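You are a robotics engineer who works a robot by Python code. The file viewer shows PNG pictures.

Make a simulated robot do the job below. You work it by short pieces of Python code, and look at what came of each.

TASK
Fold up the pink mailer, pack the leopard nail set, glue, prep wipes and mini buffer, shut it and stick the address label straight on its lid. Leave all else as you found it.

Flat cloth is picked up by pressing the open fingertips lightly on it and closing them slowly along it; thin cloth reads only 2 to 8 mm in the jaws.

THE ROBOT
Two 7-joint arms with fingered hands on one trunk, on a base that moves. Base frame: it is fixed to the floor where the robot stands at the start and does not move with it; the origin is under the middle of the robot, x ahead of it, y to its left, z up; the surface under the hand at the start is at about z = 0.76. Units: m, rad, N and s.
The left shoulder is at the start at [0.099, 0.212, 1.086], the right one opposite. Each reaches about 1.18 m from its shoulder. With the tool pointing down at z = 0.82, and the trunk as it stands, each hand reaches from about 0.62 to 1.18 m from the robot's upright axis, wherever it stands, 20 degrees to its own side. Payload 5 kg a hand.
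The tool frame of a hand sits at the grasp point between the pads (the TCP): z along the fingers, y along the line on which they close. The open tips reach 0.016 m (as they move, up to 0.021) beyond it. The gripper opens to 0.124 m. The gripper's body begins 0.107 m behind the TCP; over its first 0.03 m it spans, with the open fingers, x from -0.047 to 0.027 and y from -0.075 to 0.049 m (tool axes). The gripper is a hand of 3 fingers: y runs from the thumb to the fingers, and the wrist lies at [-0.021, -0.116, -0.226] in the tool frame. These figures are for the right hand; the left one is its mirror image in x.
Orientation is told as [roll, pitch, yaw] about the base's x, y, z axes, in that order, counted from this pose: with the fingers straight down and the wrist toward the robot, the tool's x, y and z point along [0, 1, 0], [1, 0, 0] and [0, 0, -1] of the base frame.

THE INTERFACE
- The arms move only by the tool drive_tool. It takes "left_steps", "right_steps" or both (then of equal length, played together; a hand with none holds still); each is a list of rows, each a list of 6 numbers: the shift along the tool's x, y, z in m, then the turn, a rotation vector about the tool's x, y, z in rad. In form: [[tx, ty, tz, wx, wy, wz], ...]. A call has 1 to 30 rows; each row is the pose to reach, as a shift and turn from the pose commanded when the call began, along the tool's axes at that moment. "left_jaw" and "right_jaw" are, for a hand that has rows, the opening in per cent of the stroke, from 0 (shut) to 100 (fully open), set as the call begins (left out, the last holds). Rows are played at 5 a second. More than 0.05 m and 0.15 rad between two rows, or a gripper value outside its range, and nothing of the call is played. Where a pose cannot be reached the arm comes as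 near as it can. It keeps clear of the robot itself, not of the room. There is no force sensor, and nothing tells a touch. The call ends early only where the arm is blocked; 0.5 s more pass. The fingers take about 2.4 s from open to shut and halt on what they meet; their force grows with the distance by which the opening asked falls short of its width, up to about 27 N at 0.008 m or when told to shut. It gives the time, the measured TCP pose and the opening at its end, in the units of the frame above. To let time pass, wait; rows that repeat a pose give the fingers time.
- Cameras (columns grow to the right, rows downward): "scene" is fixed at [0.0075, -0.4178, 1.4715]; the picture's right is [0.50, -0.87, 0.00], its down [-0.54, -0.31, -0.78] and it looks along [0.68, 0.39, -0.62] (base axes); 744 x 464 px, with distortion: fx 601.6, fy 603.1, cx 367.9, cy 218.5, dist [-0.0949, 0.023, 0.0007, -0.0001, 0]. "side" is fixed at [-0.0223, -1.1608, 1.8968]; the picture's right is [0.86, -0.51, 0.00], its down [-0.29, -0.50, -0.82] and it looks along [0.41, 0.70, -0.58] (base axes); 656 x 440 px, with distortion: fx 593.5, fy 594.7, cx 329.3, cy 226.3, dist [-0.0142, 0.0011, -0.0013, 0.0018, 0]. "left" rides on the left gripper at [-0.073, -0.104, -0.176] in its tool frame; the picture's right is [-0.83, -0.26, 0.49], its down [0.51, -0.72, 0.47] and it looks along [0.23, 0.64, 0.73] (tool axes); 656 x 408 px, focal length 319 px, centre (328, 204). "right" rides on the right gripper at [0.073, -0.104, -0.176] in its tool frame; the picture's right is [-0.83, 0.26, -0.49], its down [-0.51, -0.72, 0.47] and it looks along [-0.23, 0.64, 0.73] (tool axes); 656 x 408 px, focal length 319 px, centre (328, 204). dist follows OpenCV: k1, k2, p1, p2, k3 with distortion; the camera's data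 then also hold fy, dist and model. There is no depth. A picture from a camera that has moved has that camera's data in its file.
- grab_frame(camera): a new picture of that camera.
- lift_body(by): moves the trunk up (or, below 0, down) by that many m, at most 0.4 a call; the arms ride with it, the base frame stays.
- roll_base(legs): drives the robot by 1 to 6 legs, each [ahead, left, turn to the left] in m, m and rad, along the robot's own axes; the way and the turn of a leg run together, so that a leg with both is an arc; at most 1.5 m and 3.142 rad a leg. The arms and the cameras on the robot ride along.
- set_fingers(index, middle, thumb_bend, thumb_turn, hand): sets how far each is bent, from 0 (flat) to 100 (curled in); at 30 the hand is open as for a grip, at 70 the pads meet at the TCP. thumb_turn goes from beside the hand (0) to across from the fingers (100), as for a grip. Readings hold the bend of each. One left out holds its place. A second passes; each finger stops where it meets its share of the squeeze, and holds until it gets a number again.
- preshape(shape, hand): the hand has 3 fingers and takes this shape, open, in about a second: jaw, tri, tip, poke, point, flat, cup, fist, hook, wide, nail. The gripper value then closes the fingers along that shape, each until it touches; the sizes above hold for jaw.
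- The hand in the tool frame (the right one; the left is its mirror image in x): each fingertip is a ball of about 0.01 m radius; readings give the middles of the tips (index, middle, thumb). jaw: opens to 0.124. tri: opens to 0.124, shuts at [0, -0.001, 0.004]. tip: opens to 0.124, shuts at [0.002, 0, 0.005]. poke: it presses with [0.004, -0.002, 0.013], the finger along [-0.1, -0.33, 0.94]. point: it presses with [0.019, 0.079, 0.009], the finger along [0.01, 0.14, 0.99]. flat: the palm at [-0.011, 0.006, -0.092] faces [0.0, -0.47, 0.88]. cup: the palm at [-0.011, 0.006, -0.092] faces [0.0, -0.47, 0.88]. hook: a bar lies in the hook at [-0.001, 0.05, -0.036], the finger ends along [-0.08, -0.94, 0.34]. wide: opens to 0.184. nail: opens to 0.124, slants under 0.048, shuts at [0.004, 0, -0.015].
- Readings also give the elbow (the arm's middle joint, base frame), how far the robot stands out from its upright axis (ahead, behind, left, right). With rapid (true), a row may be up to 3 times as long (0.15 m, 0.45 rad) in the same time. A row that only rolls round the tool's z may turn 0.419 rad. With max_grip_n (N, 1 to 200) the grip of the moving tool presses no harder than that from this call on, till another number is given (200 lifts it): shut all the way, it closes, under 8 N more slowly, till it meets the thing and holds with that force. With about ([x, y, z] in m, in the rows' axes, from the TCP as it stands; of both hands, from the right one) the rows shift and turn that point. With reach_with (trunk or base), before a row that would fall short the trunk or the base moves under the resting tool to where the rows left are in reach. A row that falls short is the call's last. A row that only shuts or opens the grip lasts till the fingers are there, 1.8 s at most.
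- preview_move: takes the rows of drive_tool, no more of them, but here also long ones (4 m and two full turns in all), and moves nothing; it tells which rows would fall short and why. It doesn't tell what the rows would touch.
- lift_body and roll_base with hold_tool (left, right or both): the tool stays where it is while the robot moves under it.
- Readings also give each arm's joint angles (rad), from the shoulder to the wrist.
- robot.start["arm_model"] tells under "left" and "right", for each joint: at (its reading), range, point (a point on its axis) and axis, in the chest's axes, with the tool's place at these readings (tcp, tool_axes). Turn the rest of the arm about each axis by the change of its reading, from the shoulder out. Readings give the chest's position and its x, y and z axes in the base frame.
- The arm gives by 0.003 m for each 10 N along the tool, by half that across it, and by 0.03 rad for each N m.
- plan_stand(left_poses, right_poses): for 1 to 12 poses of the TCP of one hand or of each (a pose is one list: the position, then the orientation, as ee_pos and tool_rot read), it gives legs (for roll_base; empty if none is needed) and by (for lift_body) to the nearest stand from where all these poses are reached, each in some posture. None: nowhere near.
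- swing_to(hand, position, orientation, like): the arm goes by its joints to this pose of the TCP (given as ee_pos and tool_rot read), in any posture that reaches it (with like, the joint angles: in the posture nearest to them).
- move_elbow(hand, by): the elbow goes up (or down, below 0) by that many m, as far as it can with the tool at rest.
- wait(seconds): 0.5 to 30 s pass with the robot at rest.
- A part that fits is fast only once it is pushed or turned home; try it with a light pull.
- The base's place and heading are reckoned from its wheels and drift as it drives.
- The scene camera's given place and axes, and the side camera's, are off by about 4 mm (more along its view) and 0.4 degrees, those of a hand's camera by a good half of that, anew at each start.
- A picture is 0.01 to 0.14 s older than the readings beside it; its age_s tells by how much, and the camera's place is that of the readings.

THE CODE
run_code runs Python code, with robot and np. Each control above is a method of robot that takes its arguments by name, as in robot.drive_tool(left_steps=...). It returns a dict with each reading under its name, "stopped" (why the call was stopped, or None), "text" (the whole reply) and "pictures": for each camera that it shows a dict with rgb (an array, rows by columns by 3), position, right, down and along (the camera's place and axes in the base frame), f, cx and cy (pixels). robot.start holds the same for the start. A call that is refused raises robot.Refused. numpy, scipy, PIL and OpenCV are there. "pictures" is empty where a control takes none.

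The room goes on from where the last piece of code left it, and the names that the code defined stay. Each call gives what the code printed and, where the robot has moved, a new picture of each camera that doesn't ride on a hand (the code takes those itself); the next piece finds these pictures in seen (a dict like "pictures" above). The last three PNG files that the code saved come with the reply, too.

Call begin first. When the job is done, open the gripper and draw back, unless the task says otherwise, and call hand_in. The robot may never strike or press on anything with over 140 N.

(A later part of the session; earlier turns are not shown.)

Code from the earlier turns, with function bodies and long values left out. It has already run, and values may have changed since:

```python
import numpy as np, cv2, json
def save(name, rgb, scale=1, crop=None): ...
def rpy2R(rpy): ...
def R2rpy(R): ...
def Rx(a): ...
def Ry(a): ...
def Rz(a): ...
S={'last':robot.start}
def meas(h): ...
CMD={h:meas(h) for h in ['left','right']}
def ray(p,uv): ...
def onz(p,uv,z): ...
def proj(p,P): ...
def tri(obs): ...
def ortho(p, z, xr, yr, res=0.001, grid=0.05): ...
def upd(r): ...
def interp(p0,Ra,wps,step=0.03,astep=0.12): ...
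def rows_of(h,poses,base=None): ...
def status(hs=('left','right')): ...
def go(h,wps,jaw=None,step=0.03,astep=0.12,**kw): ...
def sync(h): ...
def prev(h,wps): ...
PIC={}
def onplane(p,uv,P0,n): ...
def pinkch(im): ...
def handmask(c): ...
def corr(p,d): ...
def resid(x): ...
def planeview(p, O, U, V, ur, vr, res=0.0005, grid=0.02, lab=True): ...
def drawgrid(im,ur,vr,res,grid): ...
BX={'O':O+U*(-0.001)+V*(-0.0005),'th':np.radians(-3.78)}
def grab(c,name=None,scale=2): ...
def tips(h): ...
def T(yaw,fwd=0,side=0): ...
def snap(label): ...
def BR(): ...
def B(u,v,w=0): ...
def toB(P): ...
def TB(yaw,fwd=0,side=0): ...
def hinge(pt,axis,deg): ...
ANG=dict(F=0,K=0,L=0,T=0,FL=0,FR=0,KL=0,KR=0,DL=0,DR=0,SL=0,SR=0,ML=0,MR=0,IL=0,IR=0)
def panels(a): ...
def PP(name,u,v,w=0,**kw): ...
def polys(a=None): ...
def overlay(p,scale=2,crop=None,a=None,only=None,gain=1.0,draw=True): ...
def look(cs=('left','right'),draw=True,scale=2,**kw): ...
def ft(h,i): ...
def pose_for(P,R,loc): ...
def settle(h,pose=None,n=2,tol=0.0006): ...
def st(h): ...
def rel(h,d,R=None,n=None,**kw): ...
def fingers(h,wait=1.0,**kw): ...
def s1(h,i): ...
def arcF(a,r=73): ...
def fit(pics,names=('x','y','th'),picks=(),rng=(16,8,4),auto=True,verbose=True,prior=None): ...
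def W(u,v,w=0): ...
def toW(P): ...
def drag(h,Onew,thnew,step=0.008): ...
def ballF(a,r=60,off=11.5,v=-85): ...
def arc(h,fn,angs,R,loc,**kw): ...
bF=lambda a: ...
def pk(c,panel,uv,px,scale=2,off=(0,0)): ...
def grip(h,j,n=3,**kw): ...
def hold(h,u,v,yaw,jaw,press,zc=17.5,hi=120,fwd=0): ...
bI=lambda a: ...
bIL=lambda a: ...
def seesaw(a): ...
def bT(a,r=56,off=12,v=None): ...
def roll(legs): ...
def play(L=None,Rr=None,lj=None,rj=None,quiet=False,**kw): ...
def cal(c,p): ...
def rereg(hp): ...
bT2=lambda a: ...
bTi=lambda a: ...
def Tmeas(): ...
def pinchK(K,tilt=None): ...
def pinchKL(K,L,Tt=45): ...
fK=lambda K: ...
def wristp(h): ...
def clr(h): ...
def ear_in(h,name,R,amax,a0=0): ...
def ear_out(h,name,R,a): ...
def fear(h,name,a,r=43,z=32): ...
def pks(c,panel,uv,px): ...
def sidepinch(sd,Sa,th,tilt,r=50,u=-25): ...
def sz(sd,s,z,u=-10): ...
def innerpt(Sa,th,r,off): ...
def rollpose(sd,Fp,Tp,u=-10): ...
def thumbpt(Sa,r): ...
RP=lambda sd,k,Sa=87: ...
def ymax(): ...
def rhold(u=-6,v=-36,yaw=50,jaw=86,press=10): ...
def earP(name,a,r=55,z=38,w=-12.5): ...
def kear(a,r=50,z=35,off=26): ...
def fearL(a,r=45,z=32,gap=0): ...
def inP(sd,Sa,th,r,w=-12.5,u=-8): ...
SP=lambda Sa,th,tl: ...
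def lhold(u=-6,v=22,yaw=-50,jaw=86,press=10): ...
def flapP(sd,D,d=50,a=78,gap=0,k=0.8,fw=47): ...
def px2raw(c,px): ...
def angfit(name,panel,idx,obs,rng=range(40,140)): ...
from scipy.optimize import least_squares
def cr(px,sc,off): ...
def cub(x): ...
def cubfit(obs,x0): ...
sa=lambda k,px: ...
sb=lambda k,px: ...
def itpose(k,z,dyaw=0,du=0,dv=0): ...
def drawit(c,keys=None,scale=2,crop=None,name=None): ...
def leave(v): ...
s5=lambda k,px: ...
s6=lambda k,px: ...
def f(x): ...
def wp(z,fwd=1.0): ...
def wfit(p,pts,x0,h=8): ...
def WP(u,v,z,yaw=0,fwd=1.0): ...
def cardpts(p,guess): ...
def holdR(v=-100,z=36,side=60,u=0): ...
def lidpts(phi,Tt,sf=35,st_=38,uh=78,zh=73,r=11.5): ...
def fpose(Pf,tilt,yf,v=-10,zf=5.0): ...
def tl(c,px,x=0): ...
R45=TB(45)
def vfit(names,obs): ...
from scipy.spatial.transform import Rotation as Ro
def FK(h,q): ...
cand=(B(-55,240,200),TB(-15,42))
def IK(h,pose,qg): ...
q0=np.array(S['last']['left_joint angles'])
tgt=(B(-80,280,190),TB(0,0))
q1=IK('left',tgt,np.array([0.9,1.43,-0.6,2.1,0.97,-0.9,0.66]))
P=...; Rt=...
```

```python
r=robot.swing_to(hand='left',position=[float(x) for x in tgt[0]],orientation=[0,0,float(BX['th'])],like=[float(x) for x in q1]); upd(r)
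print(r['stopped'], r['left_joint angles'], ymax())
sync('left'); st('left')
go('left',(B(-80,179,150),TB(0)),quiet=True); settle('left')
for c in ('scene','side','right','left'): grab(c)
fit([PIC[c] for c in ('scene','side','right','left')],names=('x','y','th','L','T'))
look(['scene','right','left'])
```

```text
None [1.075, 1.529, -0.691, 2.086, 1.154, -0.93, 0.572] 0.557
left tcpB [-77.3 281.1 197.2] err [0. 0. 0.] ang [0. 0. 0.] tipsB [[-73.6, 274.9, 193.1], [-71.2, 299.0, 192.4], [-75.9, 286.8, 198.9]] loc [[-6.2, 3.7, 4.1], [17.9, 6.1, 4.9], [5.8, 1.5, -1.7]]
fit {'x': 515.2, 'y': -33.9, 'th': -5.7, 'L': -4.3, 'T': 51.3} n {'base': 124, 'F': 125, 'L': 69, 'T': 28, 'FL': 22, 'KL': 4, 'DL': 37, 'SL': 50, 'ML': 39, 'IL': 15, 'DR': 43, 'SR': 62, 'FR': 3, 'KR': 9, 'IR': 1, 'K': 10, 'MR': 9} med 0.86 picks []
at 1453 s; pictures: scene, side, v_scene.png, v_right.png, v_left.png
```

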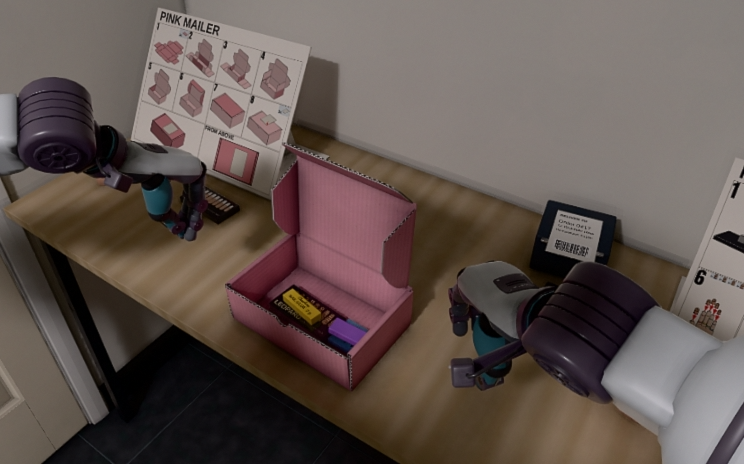

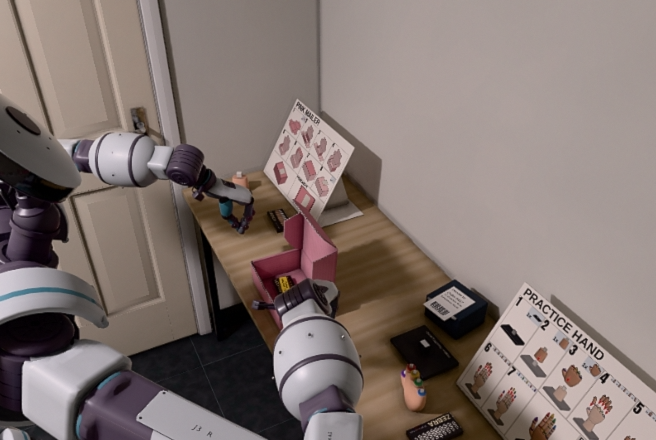

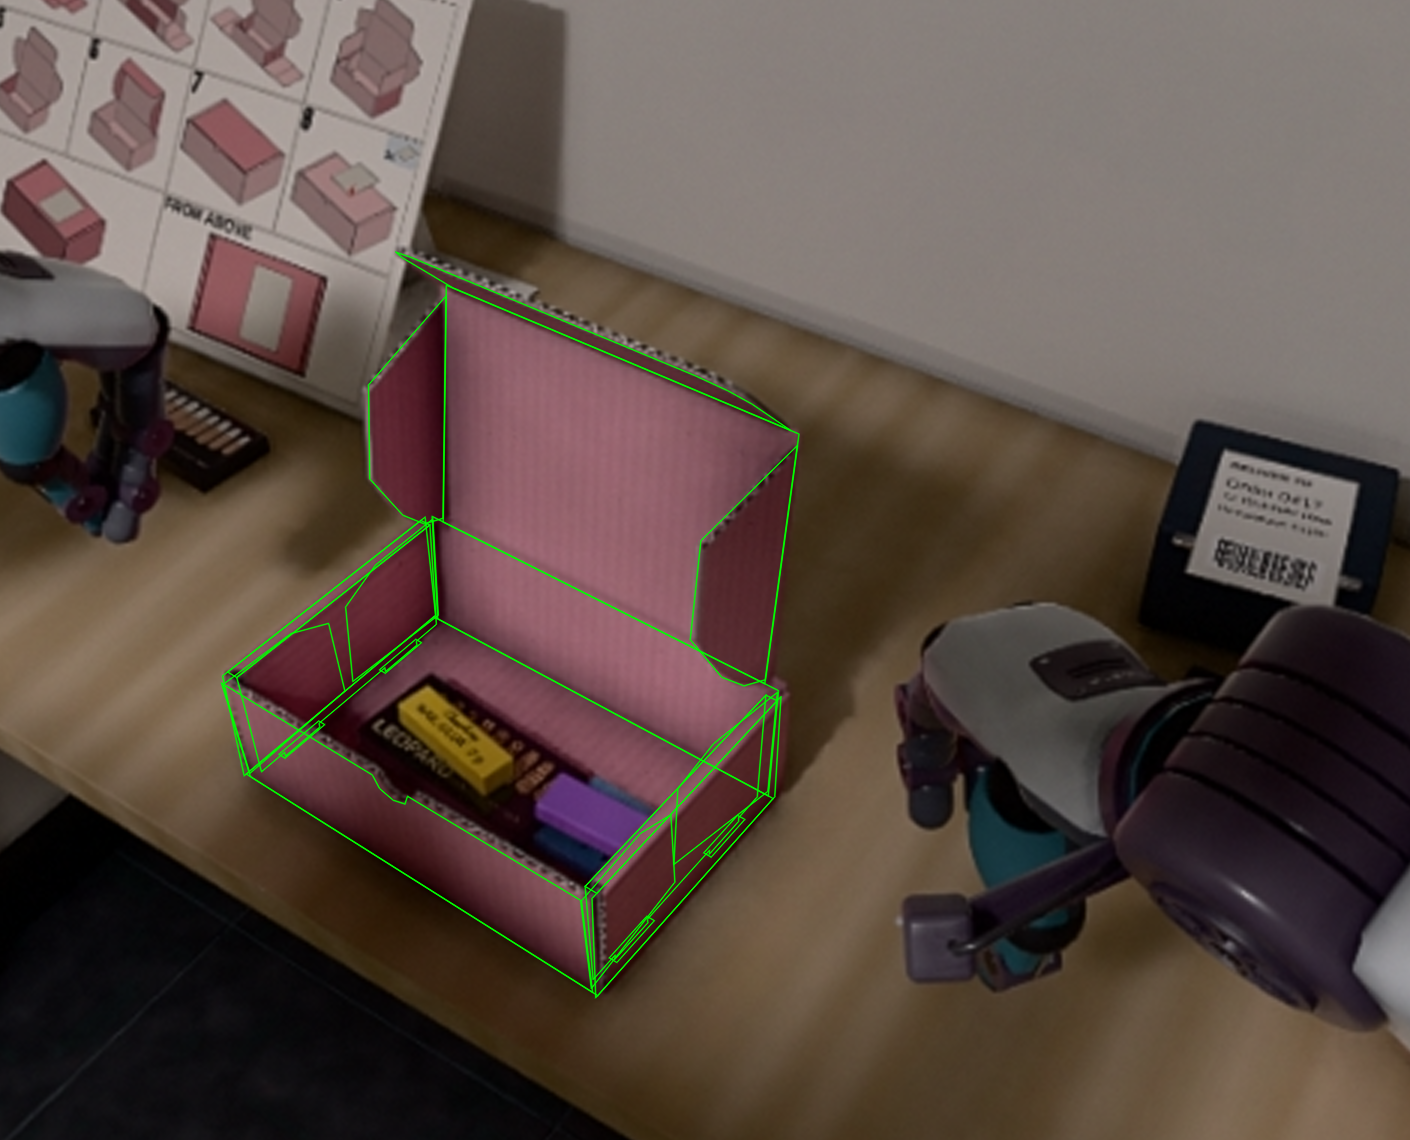

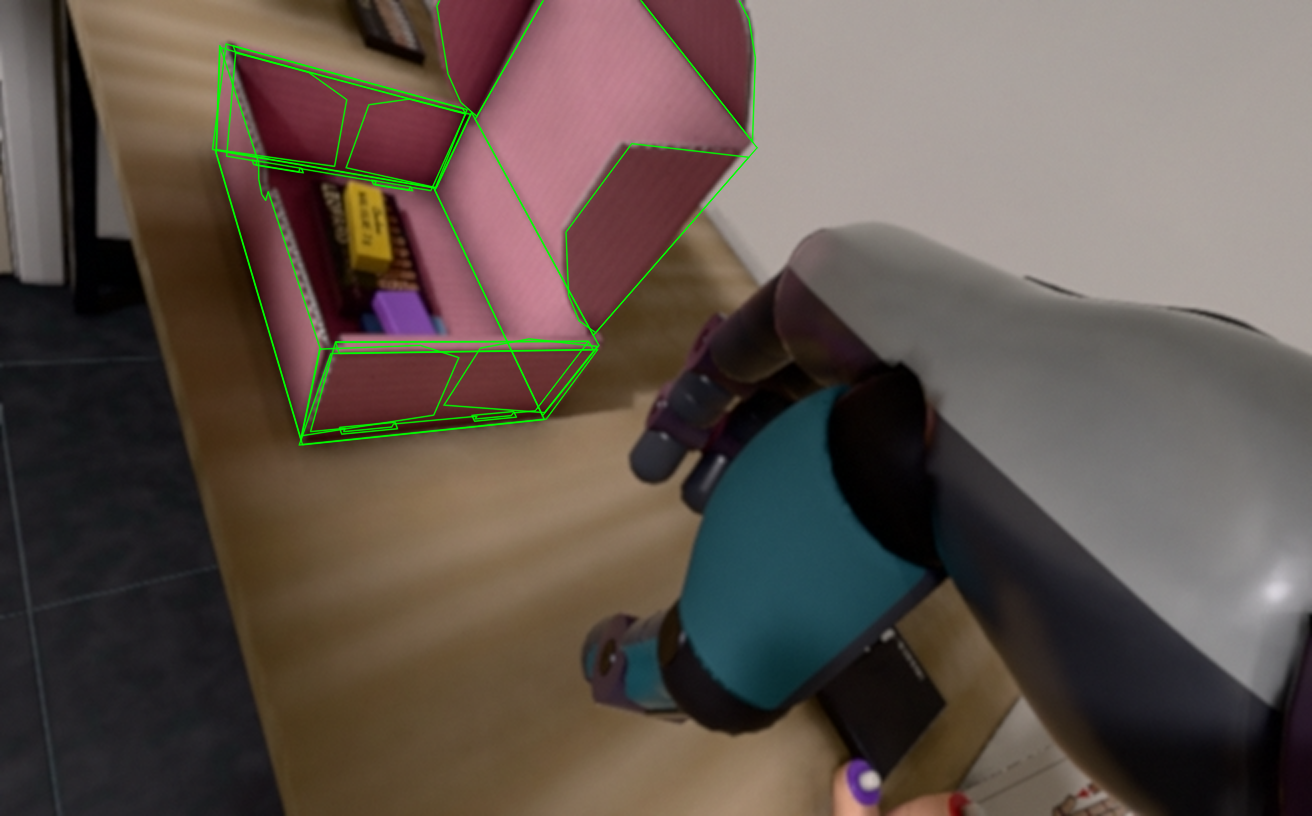

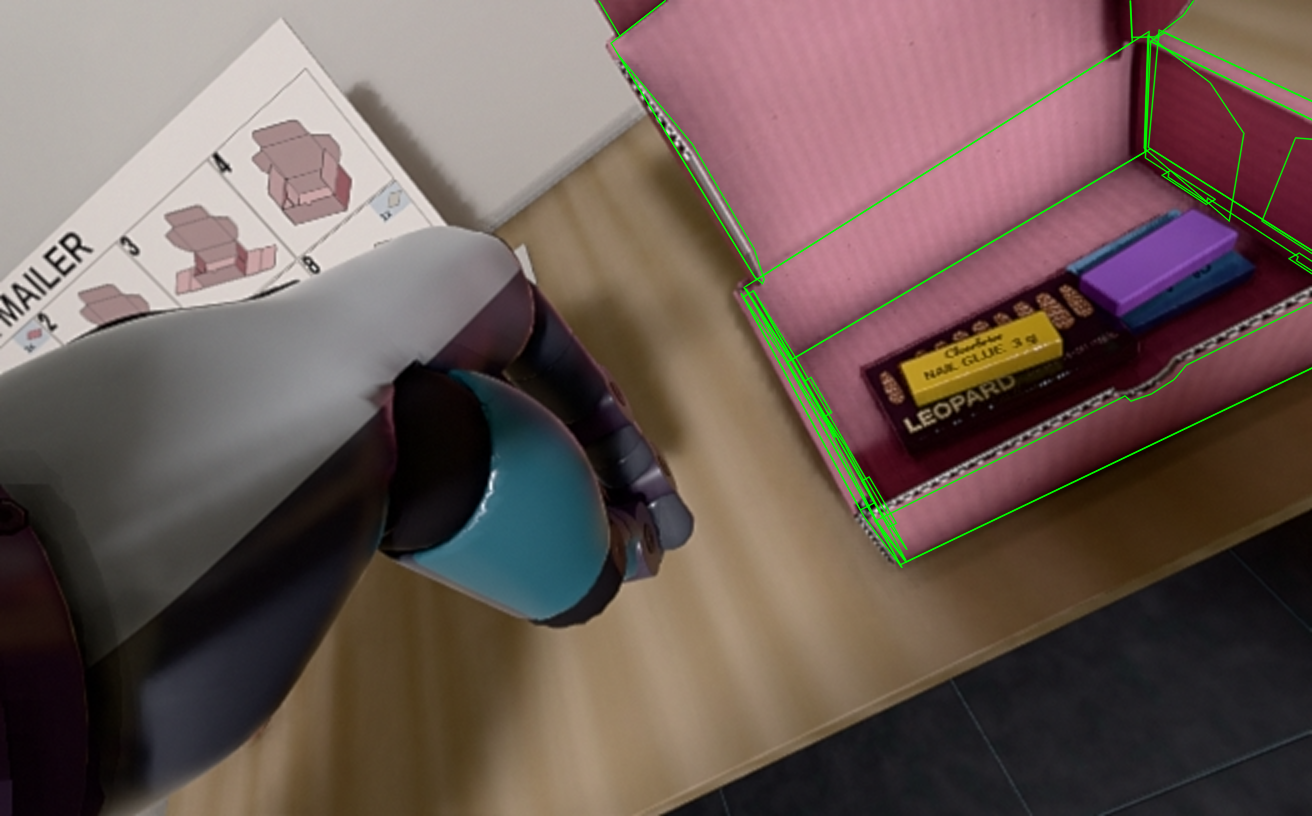

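```python
ANG['T']=47.5; ANG['F']=87
sav=(BX['O'].copy(),BX['th'])
for cs in (('scene',),('scene','side'),('left',),('right',),('left','right')):
    BX['O']=sav[0].copy(); BX['th']=sav[1]
    print(cs,end=' '); fit([PIC[c] for c in cs],names=('x','y','th'))
print(S['last']['robot x, y, heading'])
```

```text
('scene',) fit {'x': 515.3, 'y': -36.2, 'th': -5.5} n {'base': 43, 'F': 35, 'K': 10, 'L': 19, 'T': 13, 'FL': 12, 'KL': 2, 'DL': 5, 'SL': 18, 'ML': 18, 'IL': 9, 'KR': 9, 'DR': 16, 'SR': 27} med 0.56 picks []
('scene', 'side') fit {'x': 514.8, 'y': -36.1, 'th': -5.5} n {'base': 67, 'F': 66, 'K': 12, 'L': 45, 'T': 27, 'FL': 19, 'KL': 4, 'DL': 13, 'SL': 27, 'ML': 25, 'IL': 16, 'KR': 10, 'DR': 29, 'SR': 30, 'IR': 2, 'FR': 3} med 0.57 picks []
('left',) fit {'x': 515.9, 'y': -29.6, 'th': -5.9} n {'base': 22, 'F': 21, 'K': 3, 'L': 12, 'KL': 6, 'DL': 11, 'SL': 24, 'ML': 18, 'DR': 1, 'SR': 1, 'MR': 1} med 0.51 picks []
('right',) fit {'x': 515.0, 'y': -32.1, 'th': -5.7} n {'base': 37, 'F': 31, 'K': 10, 'L': 15, 'FL': 7, 'DL': 6, 'SL': 8, 'ML': 1, 'FR': 1, 'KR': 8, 'DR': 13, 'SR': 24} med 0.49 picks []
('left', 'right') fit {'x': 515.4, 'y': -30.5, 'th': -5.8} n {'base': 64, 'F': 54, 'K': 10, 'L': 27, 'T': 2, 'KL': 3, 'DL': 22, 'SL': 32, 'ML': 19, 'DR': 16, 'SR': 33, 'MR': 8, 'FL': 7, 'FR': 1, 'KR': 3} med 0.92 picks []
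[-0.1635, -0.2122, 0.008]
at 1453 s; pictures: none, as the robot has not moved
```

```python
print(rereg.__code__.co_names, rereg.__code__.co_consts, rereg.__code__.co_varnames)
rereg([PIC['left'],PIC['right']])
print(BX, W(0,0,0))
for c in ('scene','side','right','left'): grab(c)
fit([PIC[c] for c in ('scene','side','right','left')],names=('x','y','th','L'))
```

```text
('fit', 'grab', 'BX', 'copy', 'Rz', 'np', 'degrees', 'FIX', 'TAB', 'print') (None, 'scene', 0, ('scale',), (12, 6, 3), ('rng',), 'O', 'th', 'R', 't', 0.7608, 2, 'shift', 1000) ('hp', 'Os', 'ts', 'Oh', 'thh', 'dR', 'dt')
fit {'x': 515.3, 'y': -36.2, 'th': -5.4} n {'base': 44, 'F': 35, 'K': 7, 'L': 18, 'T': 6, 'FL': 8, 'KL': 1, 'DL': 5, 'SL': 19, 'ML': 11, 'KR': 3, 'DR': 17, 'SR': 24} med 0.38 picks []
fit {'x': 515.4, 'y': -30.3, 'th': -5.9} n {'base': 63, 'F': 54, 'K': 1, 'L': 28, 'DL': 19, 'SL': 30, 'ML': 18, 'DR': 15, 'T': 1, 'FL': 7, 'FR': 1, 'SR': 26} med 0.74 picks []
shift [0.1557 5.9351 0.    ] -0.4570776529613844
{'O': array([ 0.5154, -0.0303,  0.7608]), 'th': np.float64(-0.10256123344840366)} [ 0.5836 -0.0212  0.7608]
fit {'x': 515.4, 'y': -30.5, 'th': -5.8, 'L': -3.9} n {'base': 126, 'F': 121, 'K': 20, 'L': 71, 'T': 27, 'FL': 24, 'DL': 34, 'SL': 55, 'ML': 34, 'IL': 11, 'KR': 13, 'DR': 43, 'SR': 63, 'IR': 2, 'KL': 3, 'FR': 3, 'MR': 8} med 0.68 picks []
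at 1453 s; pictures: side.png, right.png, left.png
```

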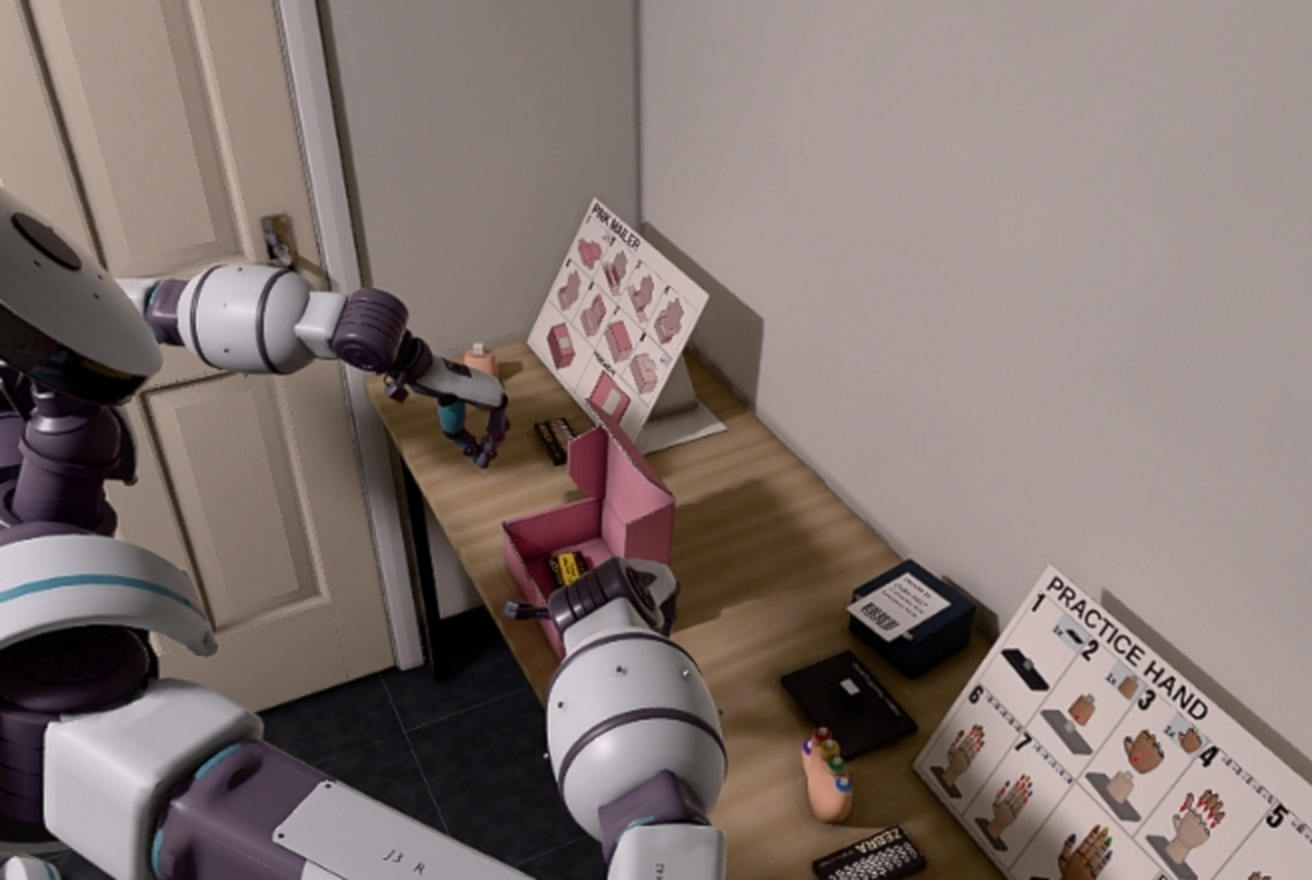

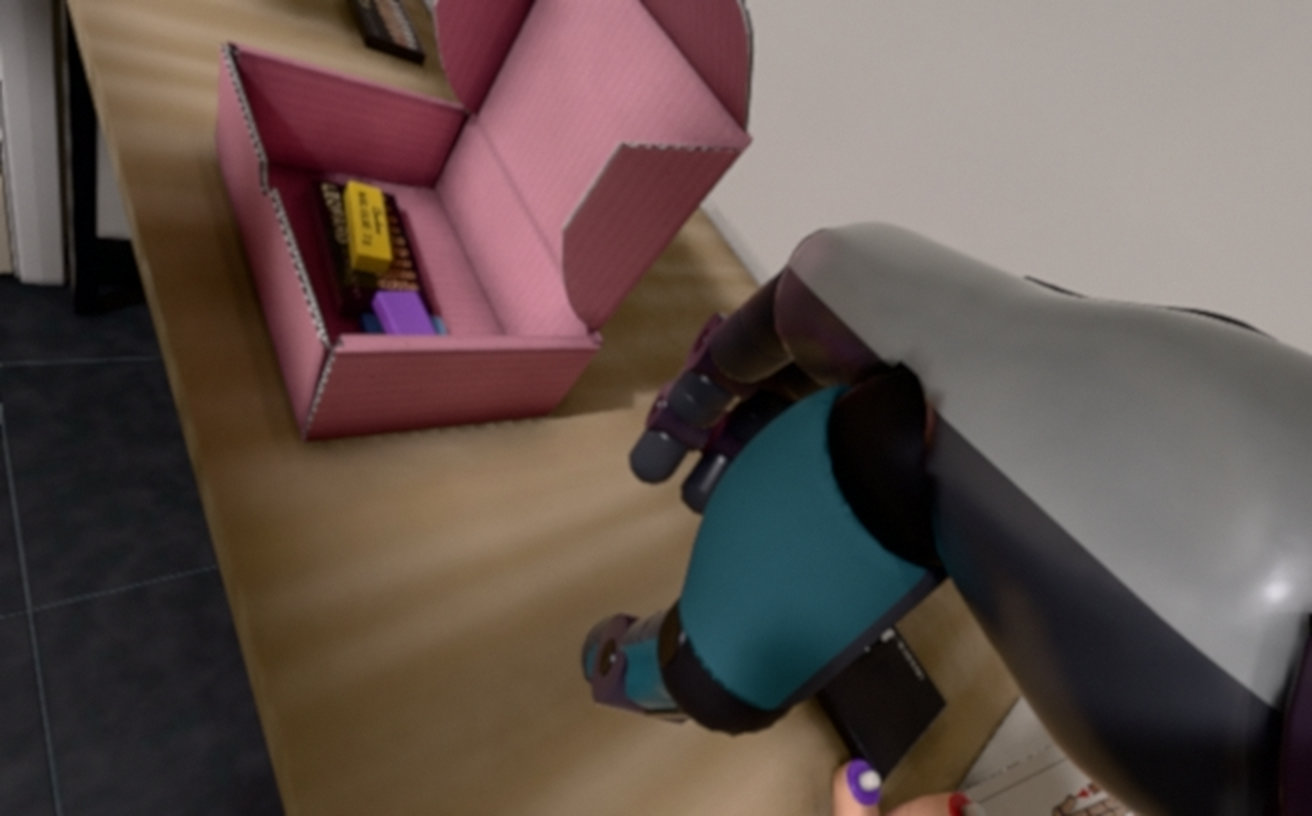

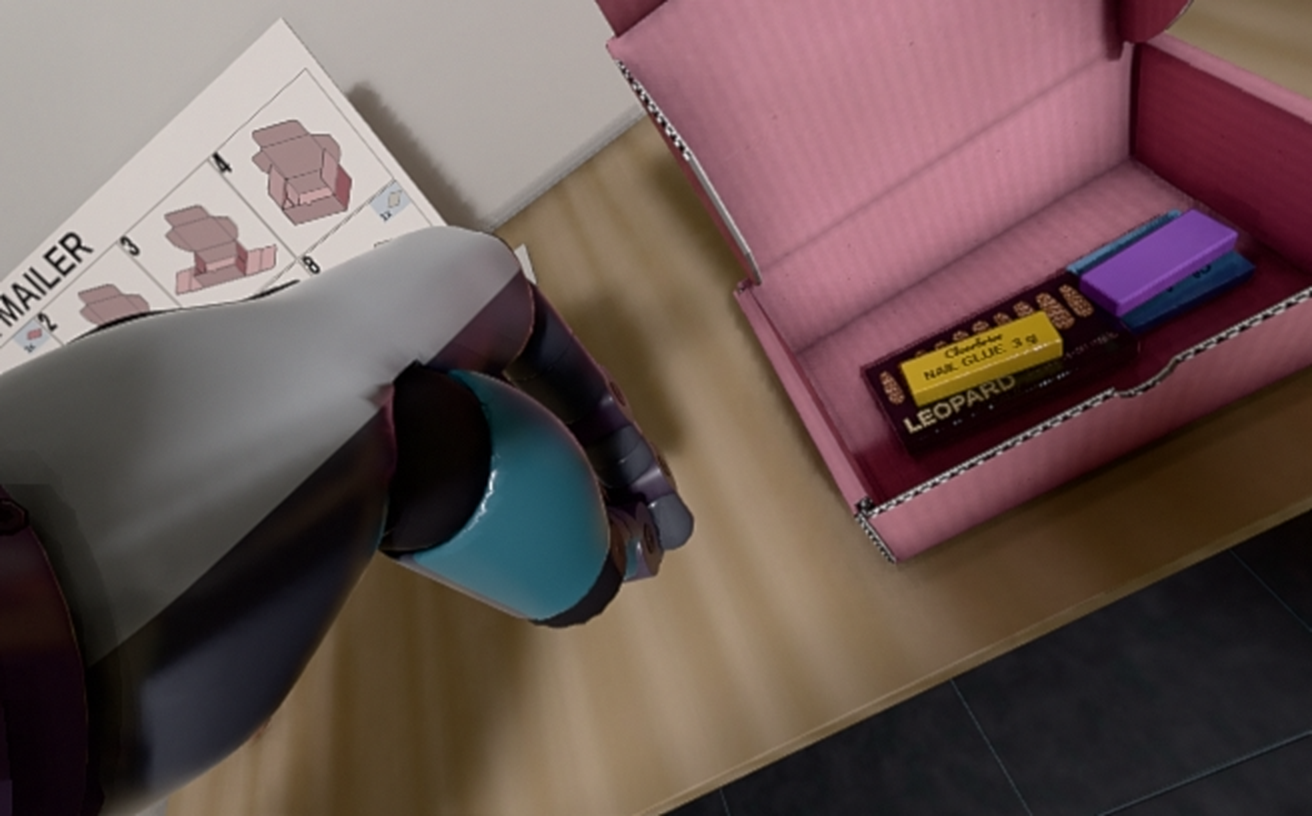

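```python
PH0=90+(90-ANG['K'])-ANG['L']; T0=47.5; print(PH0)
def Teq(phi,st_):
    ML=0.007*min(max(PH0-phi,0),40); Tt=T0
    for _ in range(30): Tt=T0+ML*st_/(st_+143.5*np.cos(np.radians(Tt)))/0.007
    return Tt
def tpose(Pt,tilt,yt=-37.0,v=0,zt=4.0):
    t=np.radians(tilt); ey=np.array([np.cos(t),np.sin(t)]); ez=np.array([np.sin(t),-np.cos(t)])
    c=Pt-yt*ey-zt*ez
    return (B(c[0],v,c[1]),TB(0,tilt))
def ph1(phi,gap=0):
    s=np.clip((PH0-phi)/(PH0-35),0,1); st_=50-10*s; Tt=Teq(phi,st_)
    H,Pf,Pt,tip=lidpts(phi,Tt,st_=st_,uh=78-2*min(1,s*2),r=11.5+gap)
    return tpose(Pt,-10+10*min(1,s*1.3)),Tt
for ph in (97,85,70,55,45,35):
    (p,R),Tt=ph1(ph); print(ph,round(Tt,1),toB(p).round(1))
p0,R0_=ph1(PH0,gap=12)[0]
wps=[(B(-80,120,300),TB(0,0)),(B(-40,20,315),TB(0,-5)),(B(60,0,315),TB(0,-10)),(p0+np.array([0,0,0.03]),R0_),(p0,R0_)]
print(prev('left',wps+[ph1(ph)[0] for ph in (97,85,70,55,45,35)]))
```

```text
96.90816654967458
97 47.5 [108.9   0.  258.4]
85 51.7 [ 68.1   0.  251.1]
70 57.5 [ 22.3   0.  230.1]
55 63.7 [-13.7  -0.  198.6]
45 63.1 [-31.6   0.  176.4]
35 62.6 [-45.3  -0.  151. ]
every row is in reach
left fingertips at the last pose, as now bent (base frame): [[0.474, -0.031, 0.909], [0.479, -0.008, 0.908], [0.474, -0.019, 0.914]]
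at 1453 s; pictures: scene, side
```

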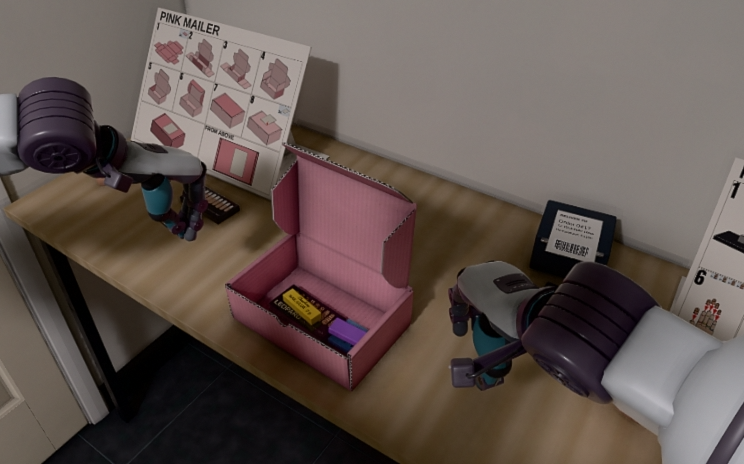

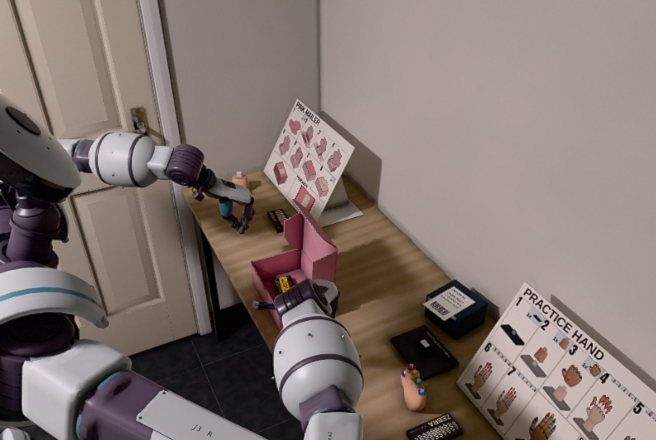

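```python
go('left',wps[0],jaw=43,quiet=True,max_grip_n=200); print(ymax())
go('left',wps[1:],step=0.025,quiet=True); settle('left'); st('left'); print(ymax())
go('right',(B(-10,-270,190),TB(65,25,0)),quiet=True); st('right')
look(['scene','right','left'])
```

```text
0.532
left tcpB [119.5   0.7 265. ] err [ 1.8  0.7 -1.2] ang [ 0.4  0.2 -0.4] tipsB [[153.6, -7.1, 253.5], [153.8, 15.3, 253.6], [81.3, 1.1, 267.8]] loc [[-7.6, 35.7, 5.2], [14.8, 35.7, 5.2], [0.2, -38.1, 4.0]]
0.36
right tcpB [ -10.5 -271.9  192.9] err [-0.5 -1.9  2.9] ang [-0.3 -0.  -0. ] tipsB [[-3.3, -238.9, 202.9], [17.2, -247.6, 201.9], [-23.5, -300.3, 174.6]] loc [[7.4, 34.1, 4.7], [-14.8, 34.4, 6.0], [-0.1, -36.0, 3.5]]
at 1461 s; pictures: scene, side, v_scene.png, v_right.png, v_left.png
```

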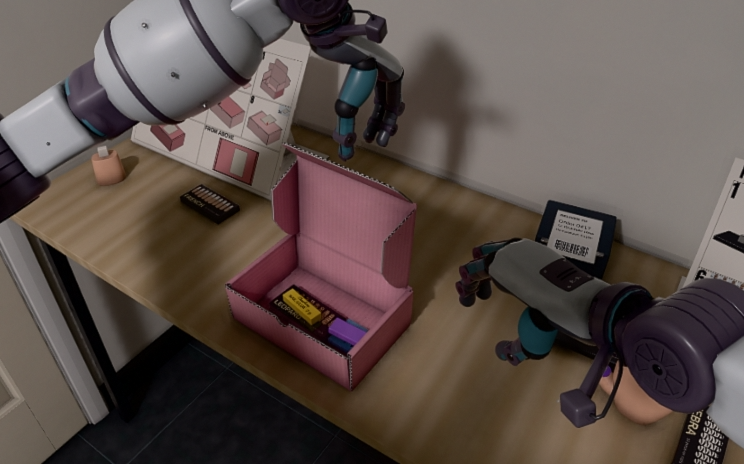

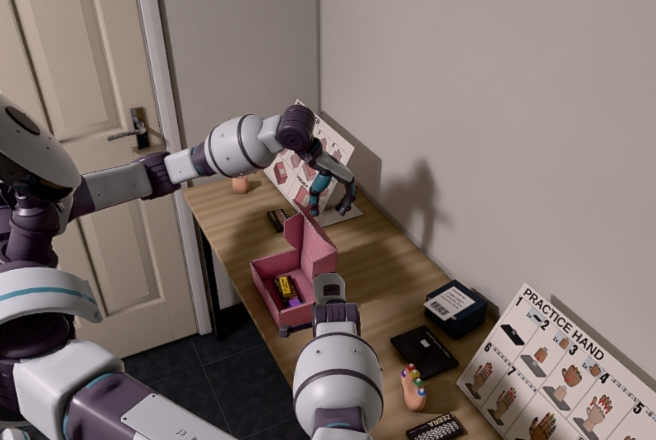

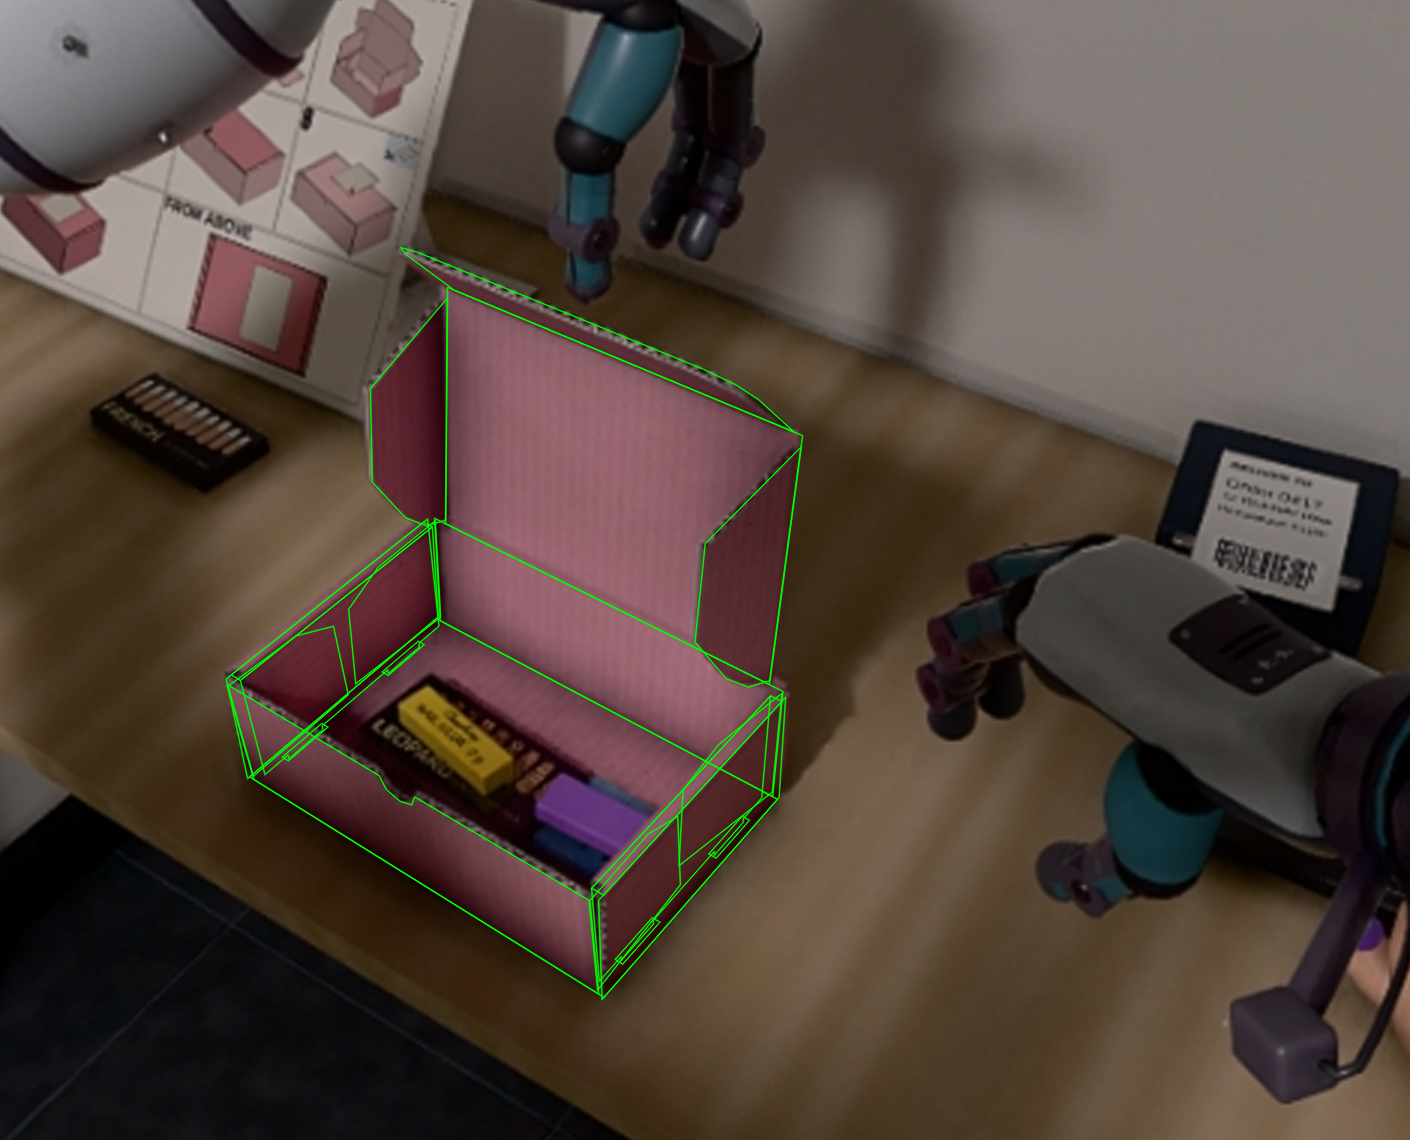

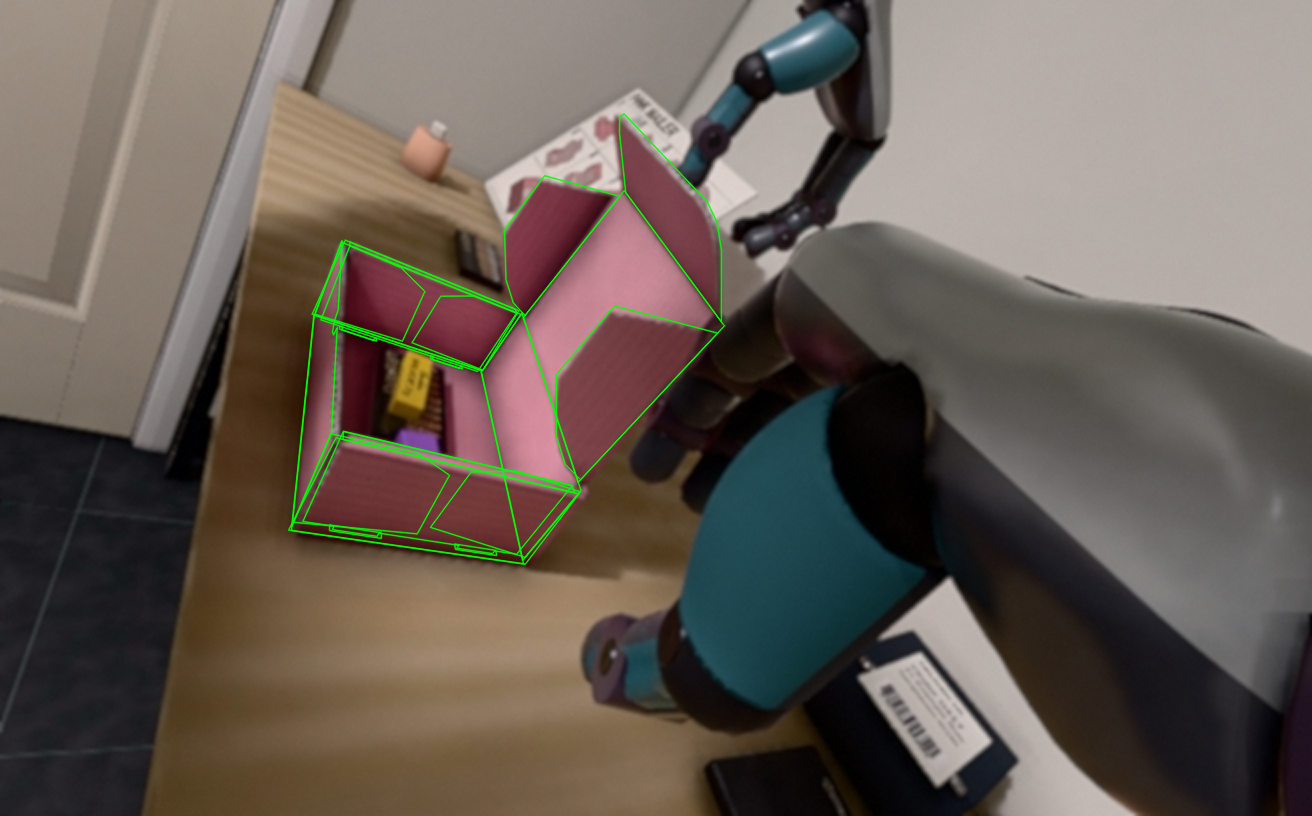

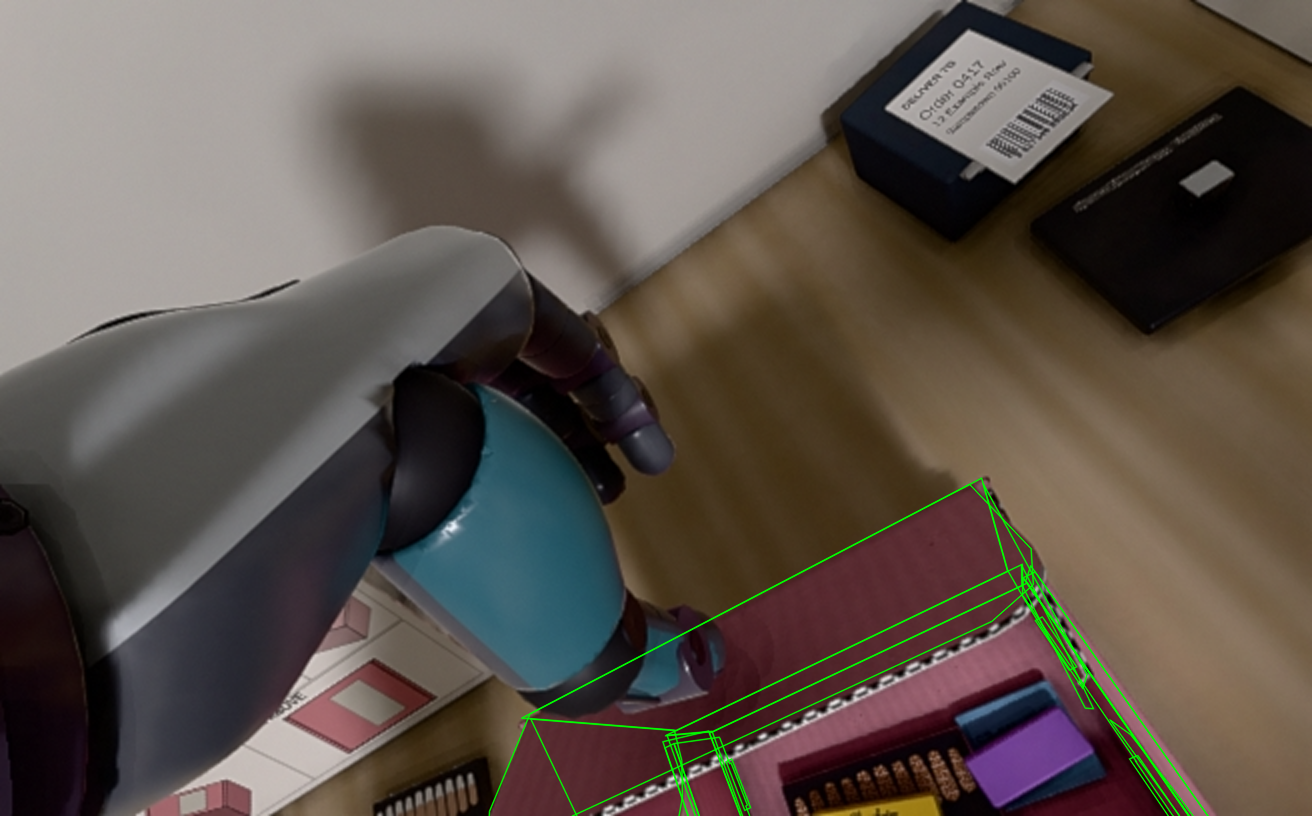

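```python
PLlab=PIC['left']; PRlab=PIC['right']
def setang(phi,Tt,K=88): ANG['K']=K; ANG['L']=90+(90-K)-phi; ANG['T']=Tt
T0=49
go('left',[ph1(ph)[0] for ph in np.arange(97,57,-3)],step=0.012,quiet=True); st('left')
setang(58,ph1(58)[1])
look(['scene','right','left'])
```

```text
left tcpB [ -6.5   0.5 203.3] err [1.3 0.5 0.1] ang [ 0.   0.4 -0.3] tipsB [[29.0, -7.3, 196.7], [29.1, 15.1, 196.7], [-44.5, 0.9, 201.6]] loc [[-7.6, 35.7, 5.2], [14.8, 35.7, 5.2], [0.2, -37.9, 3.2]]
at 1465 s; pictures: scene, side, v_scene.png, v_right.png, v_left.png
```

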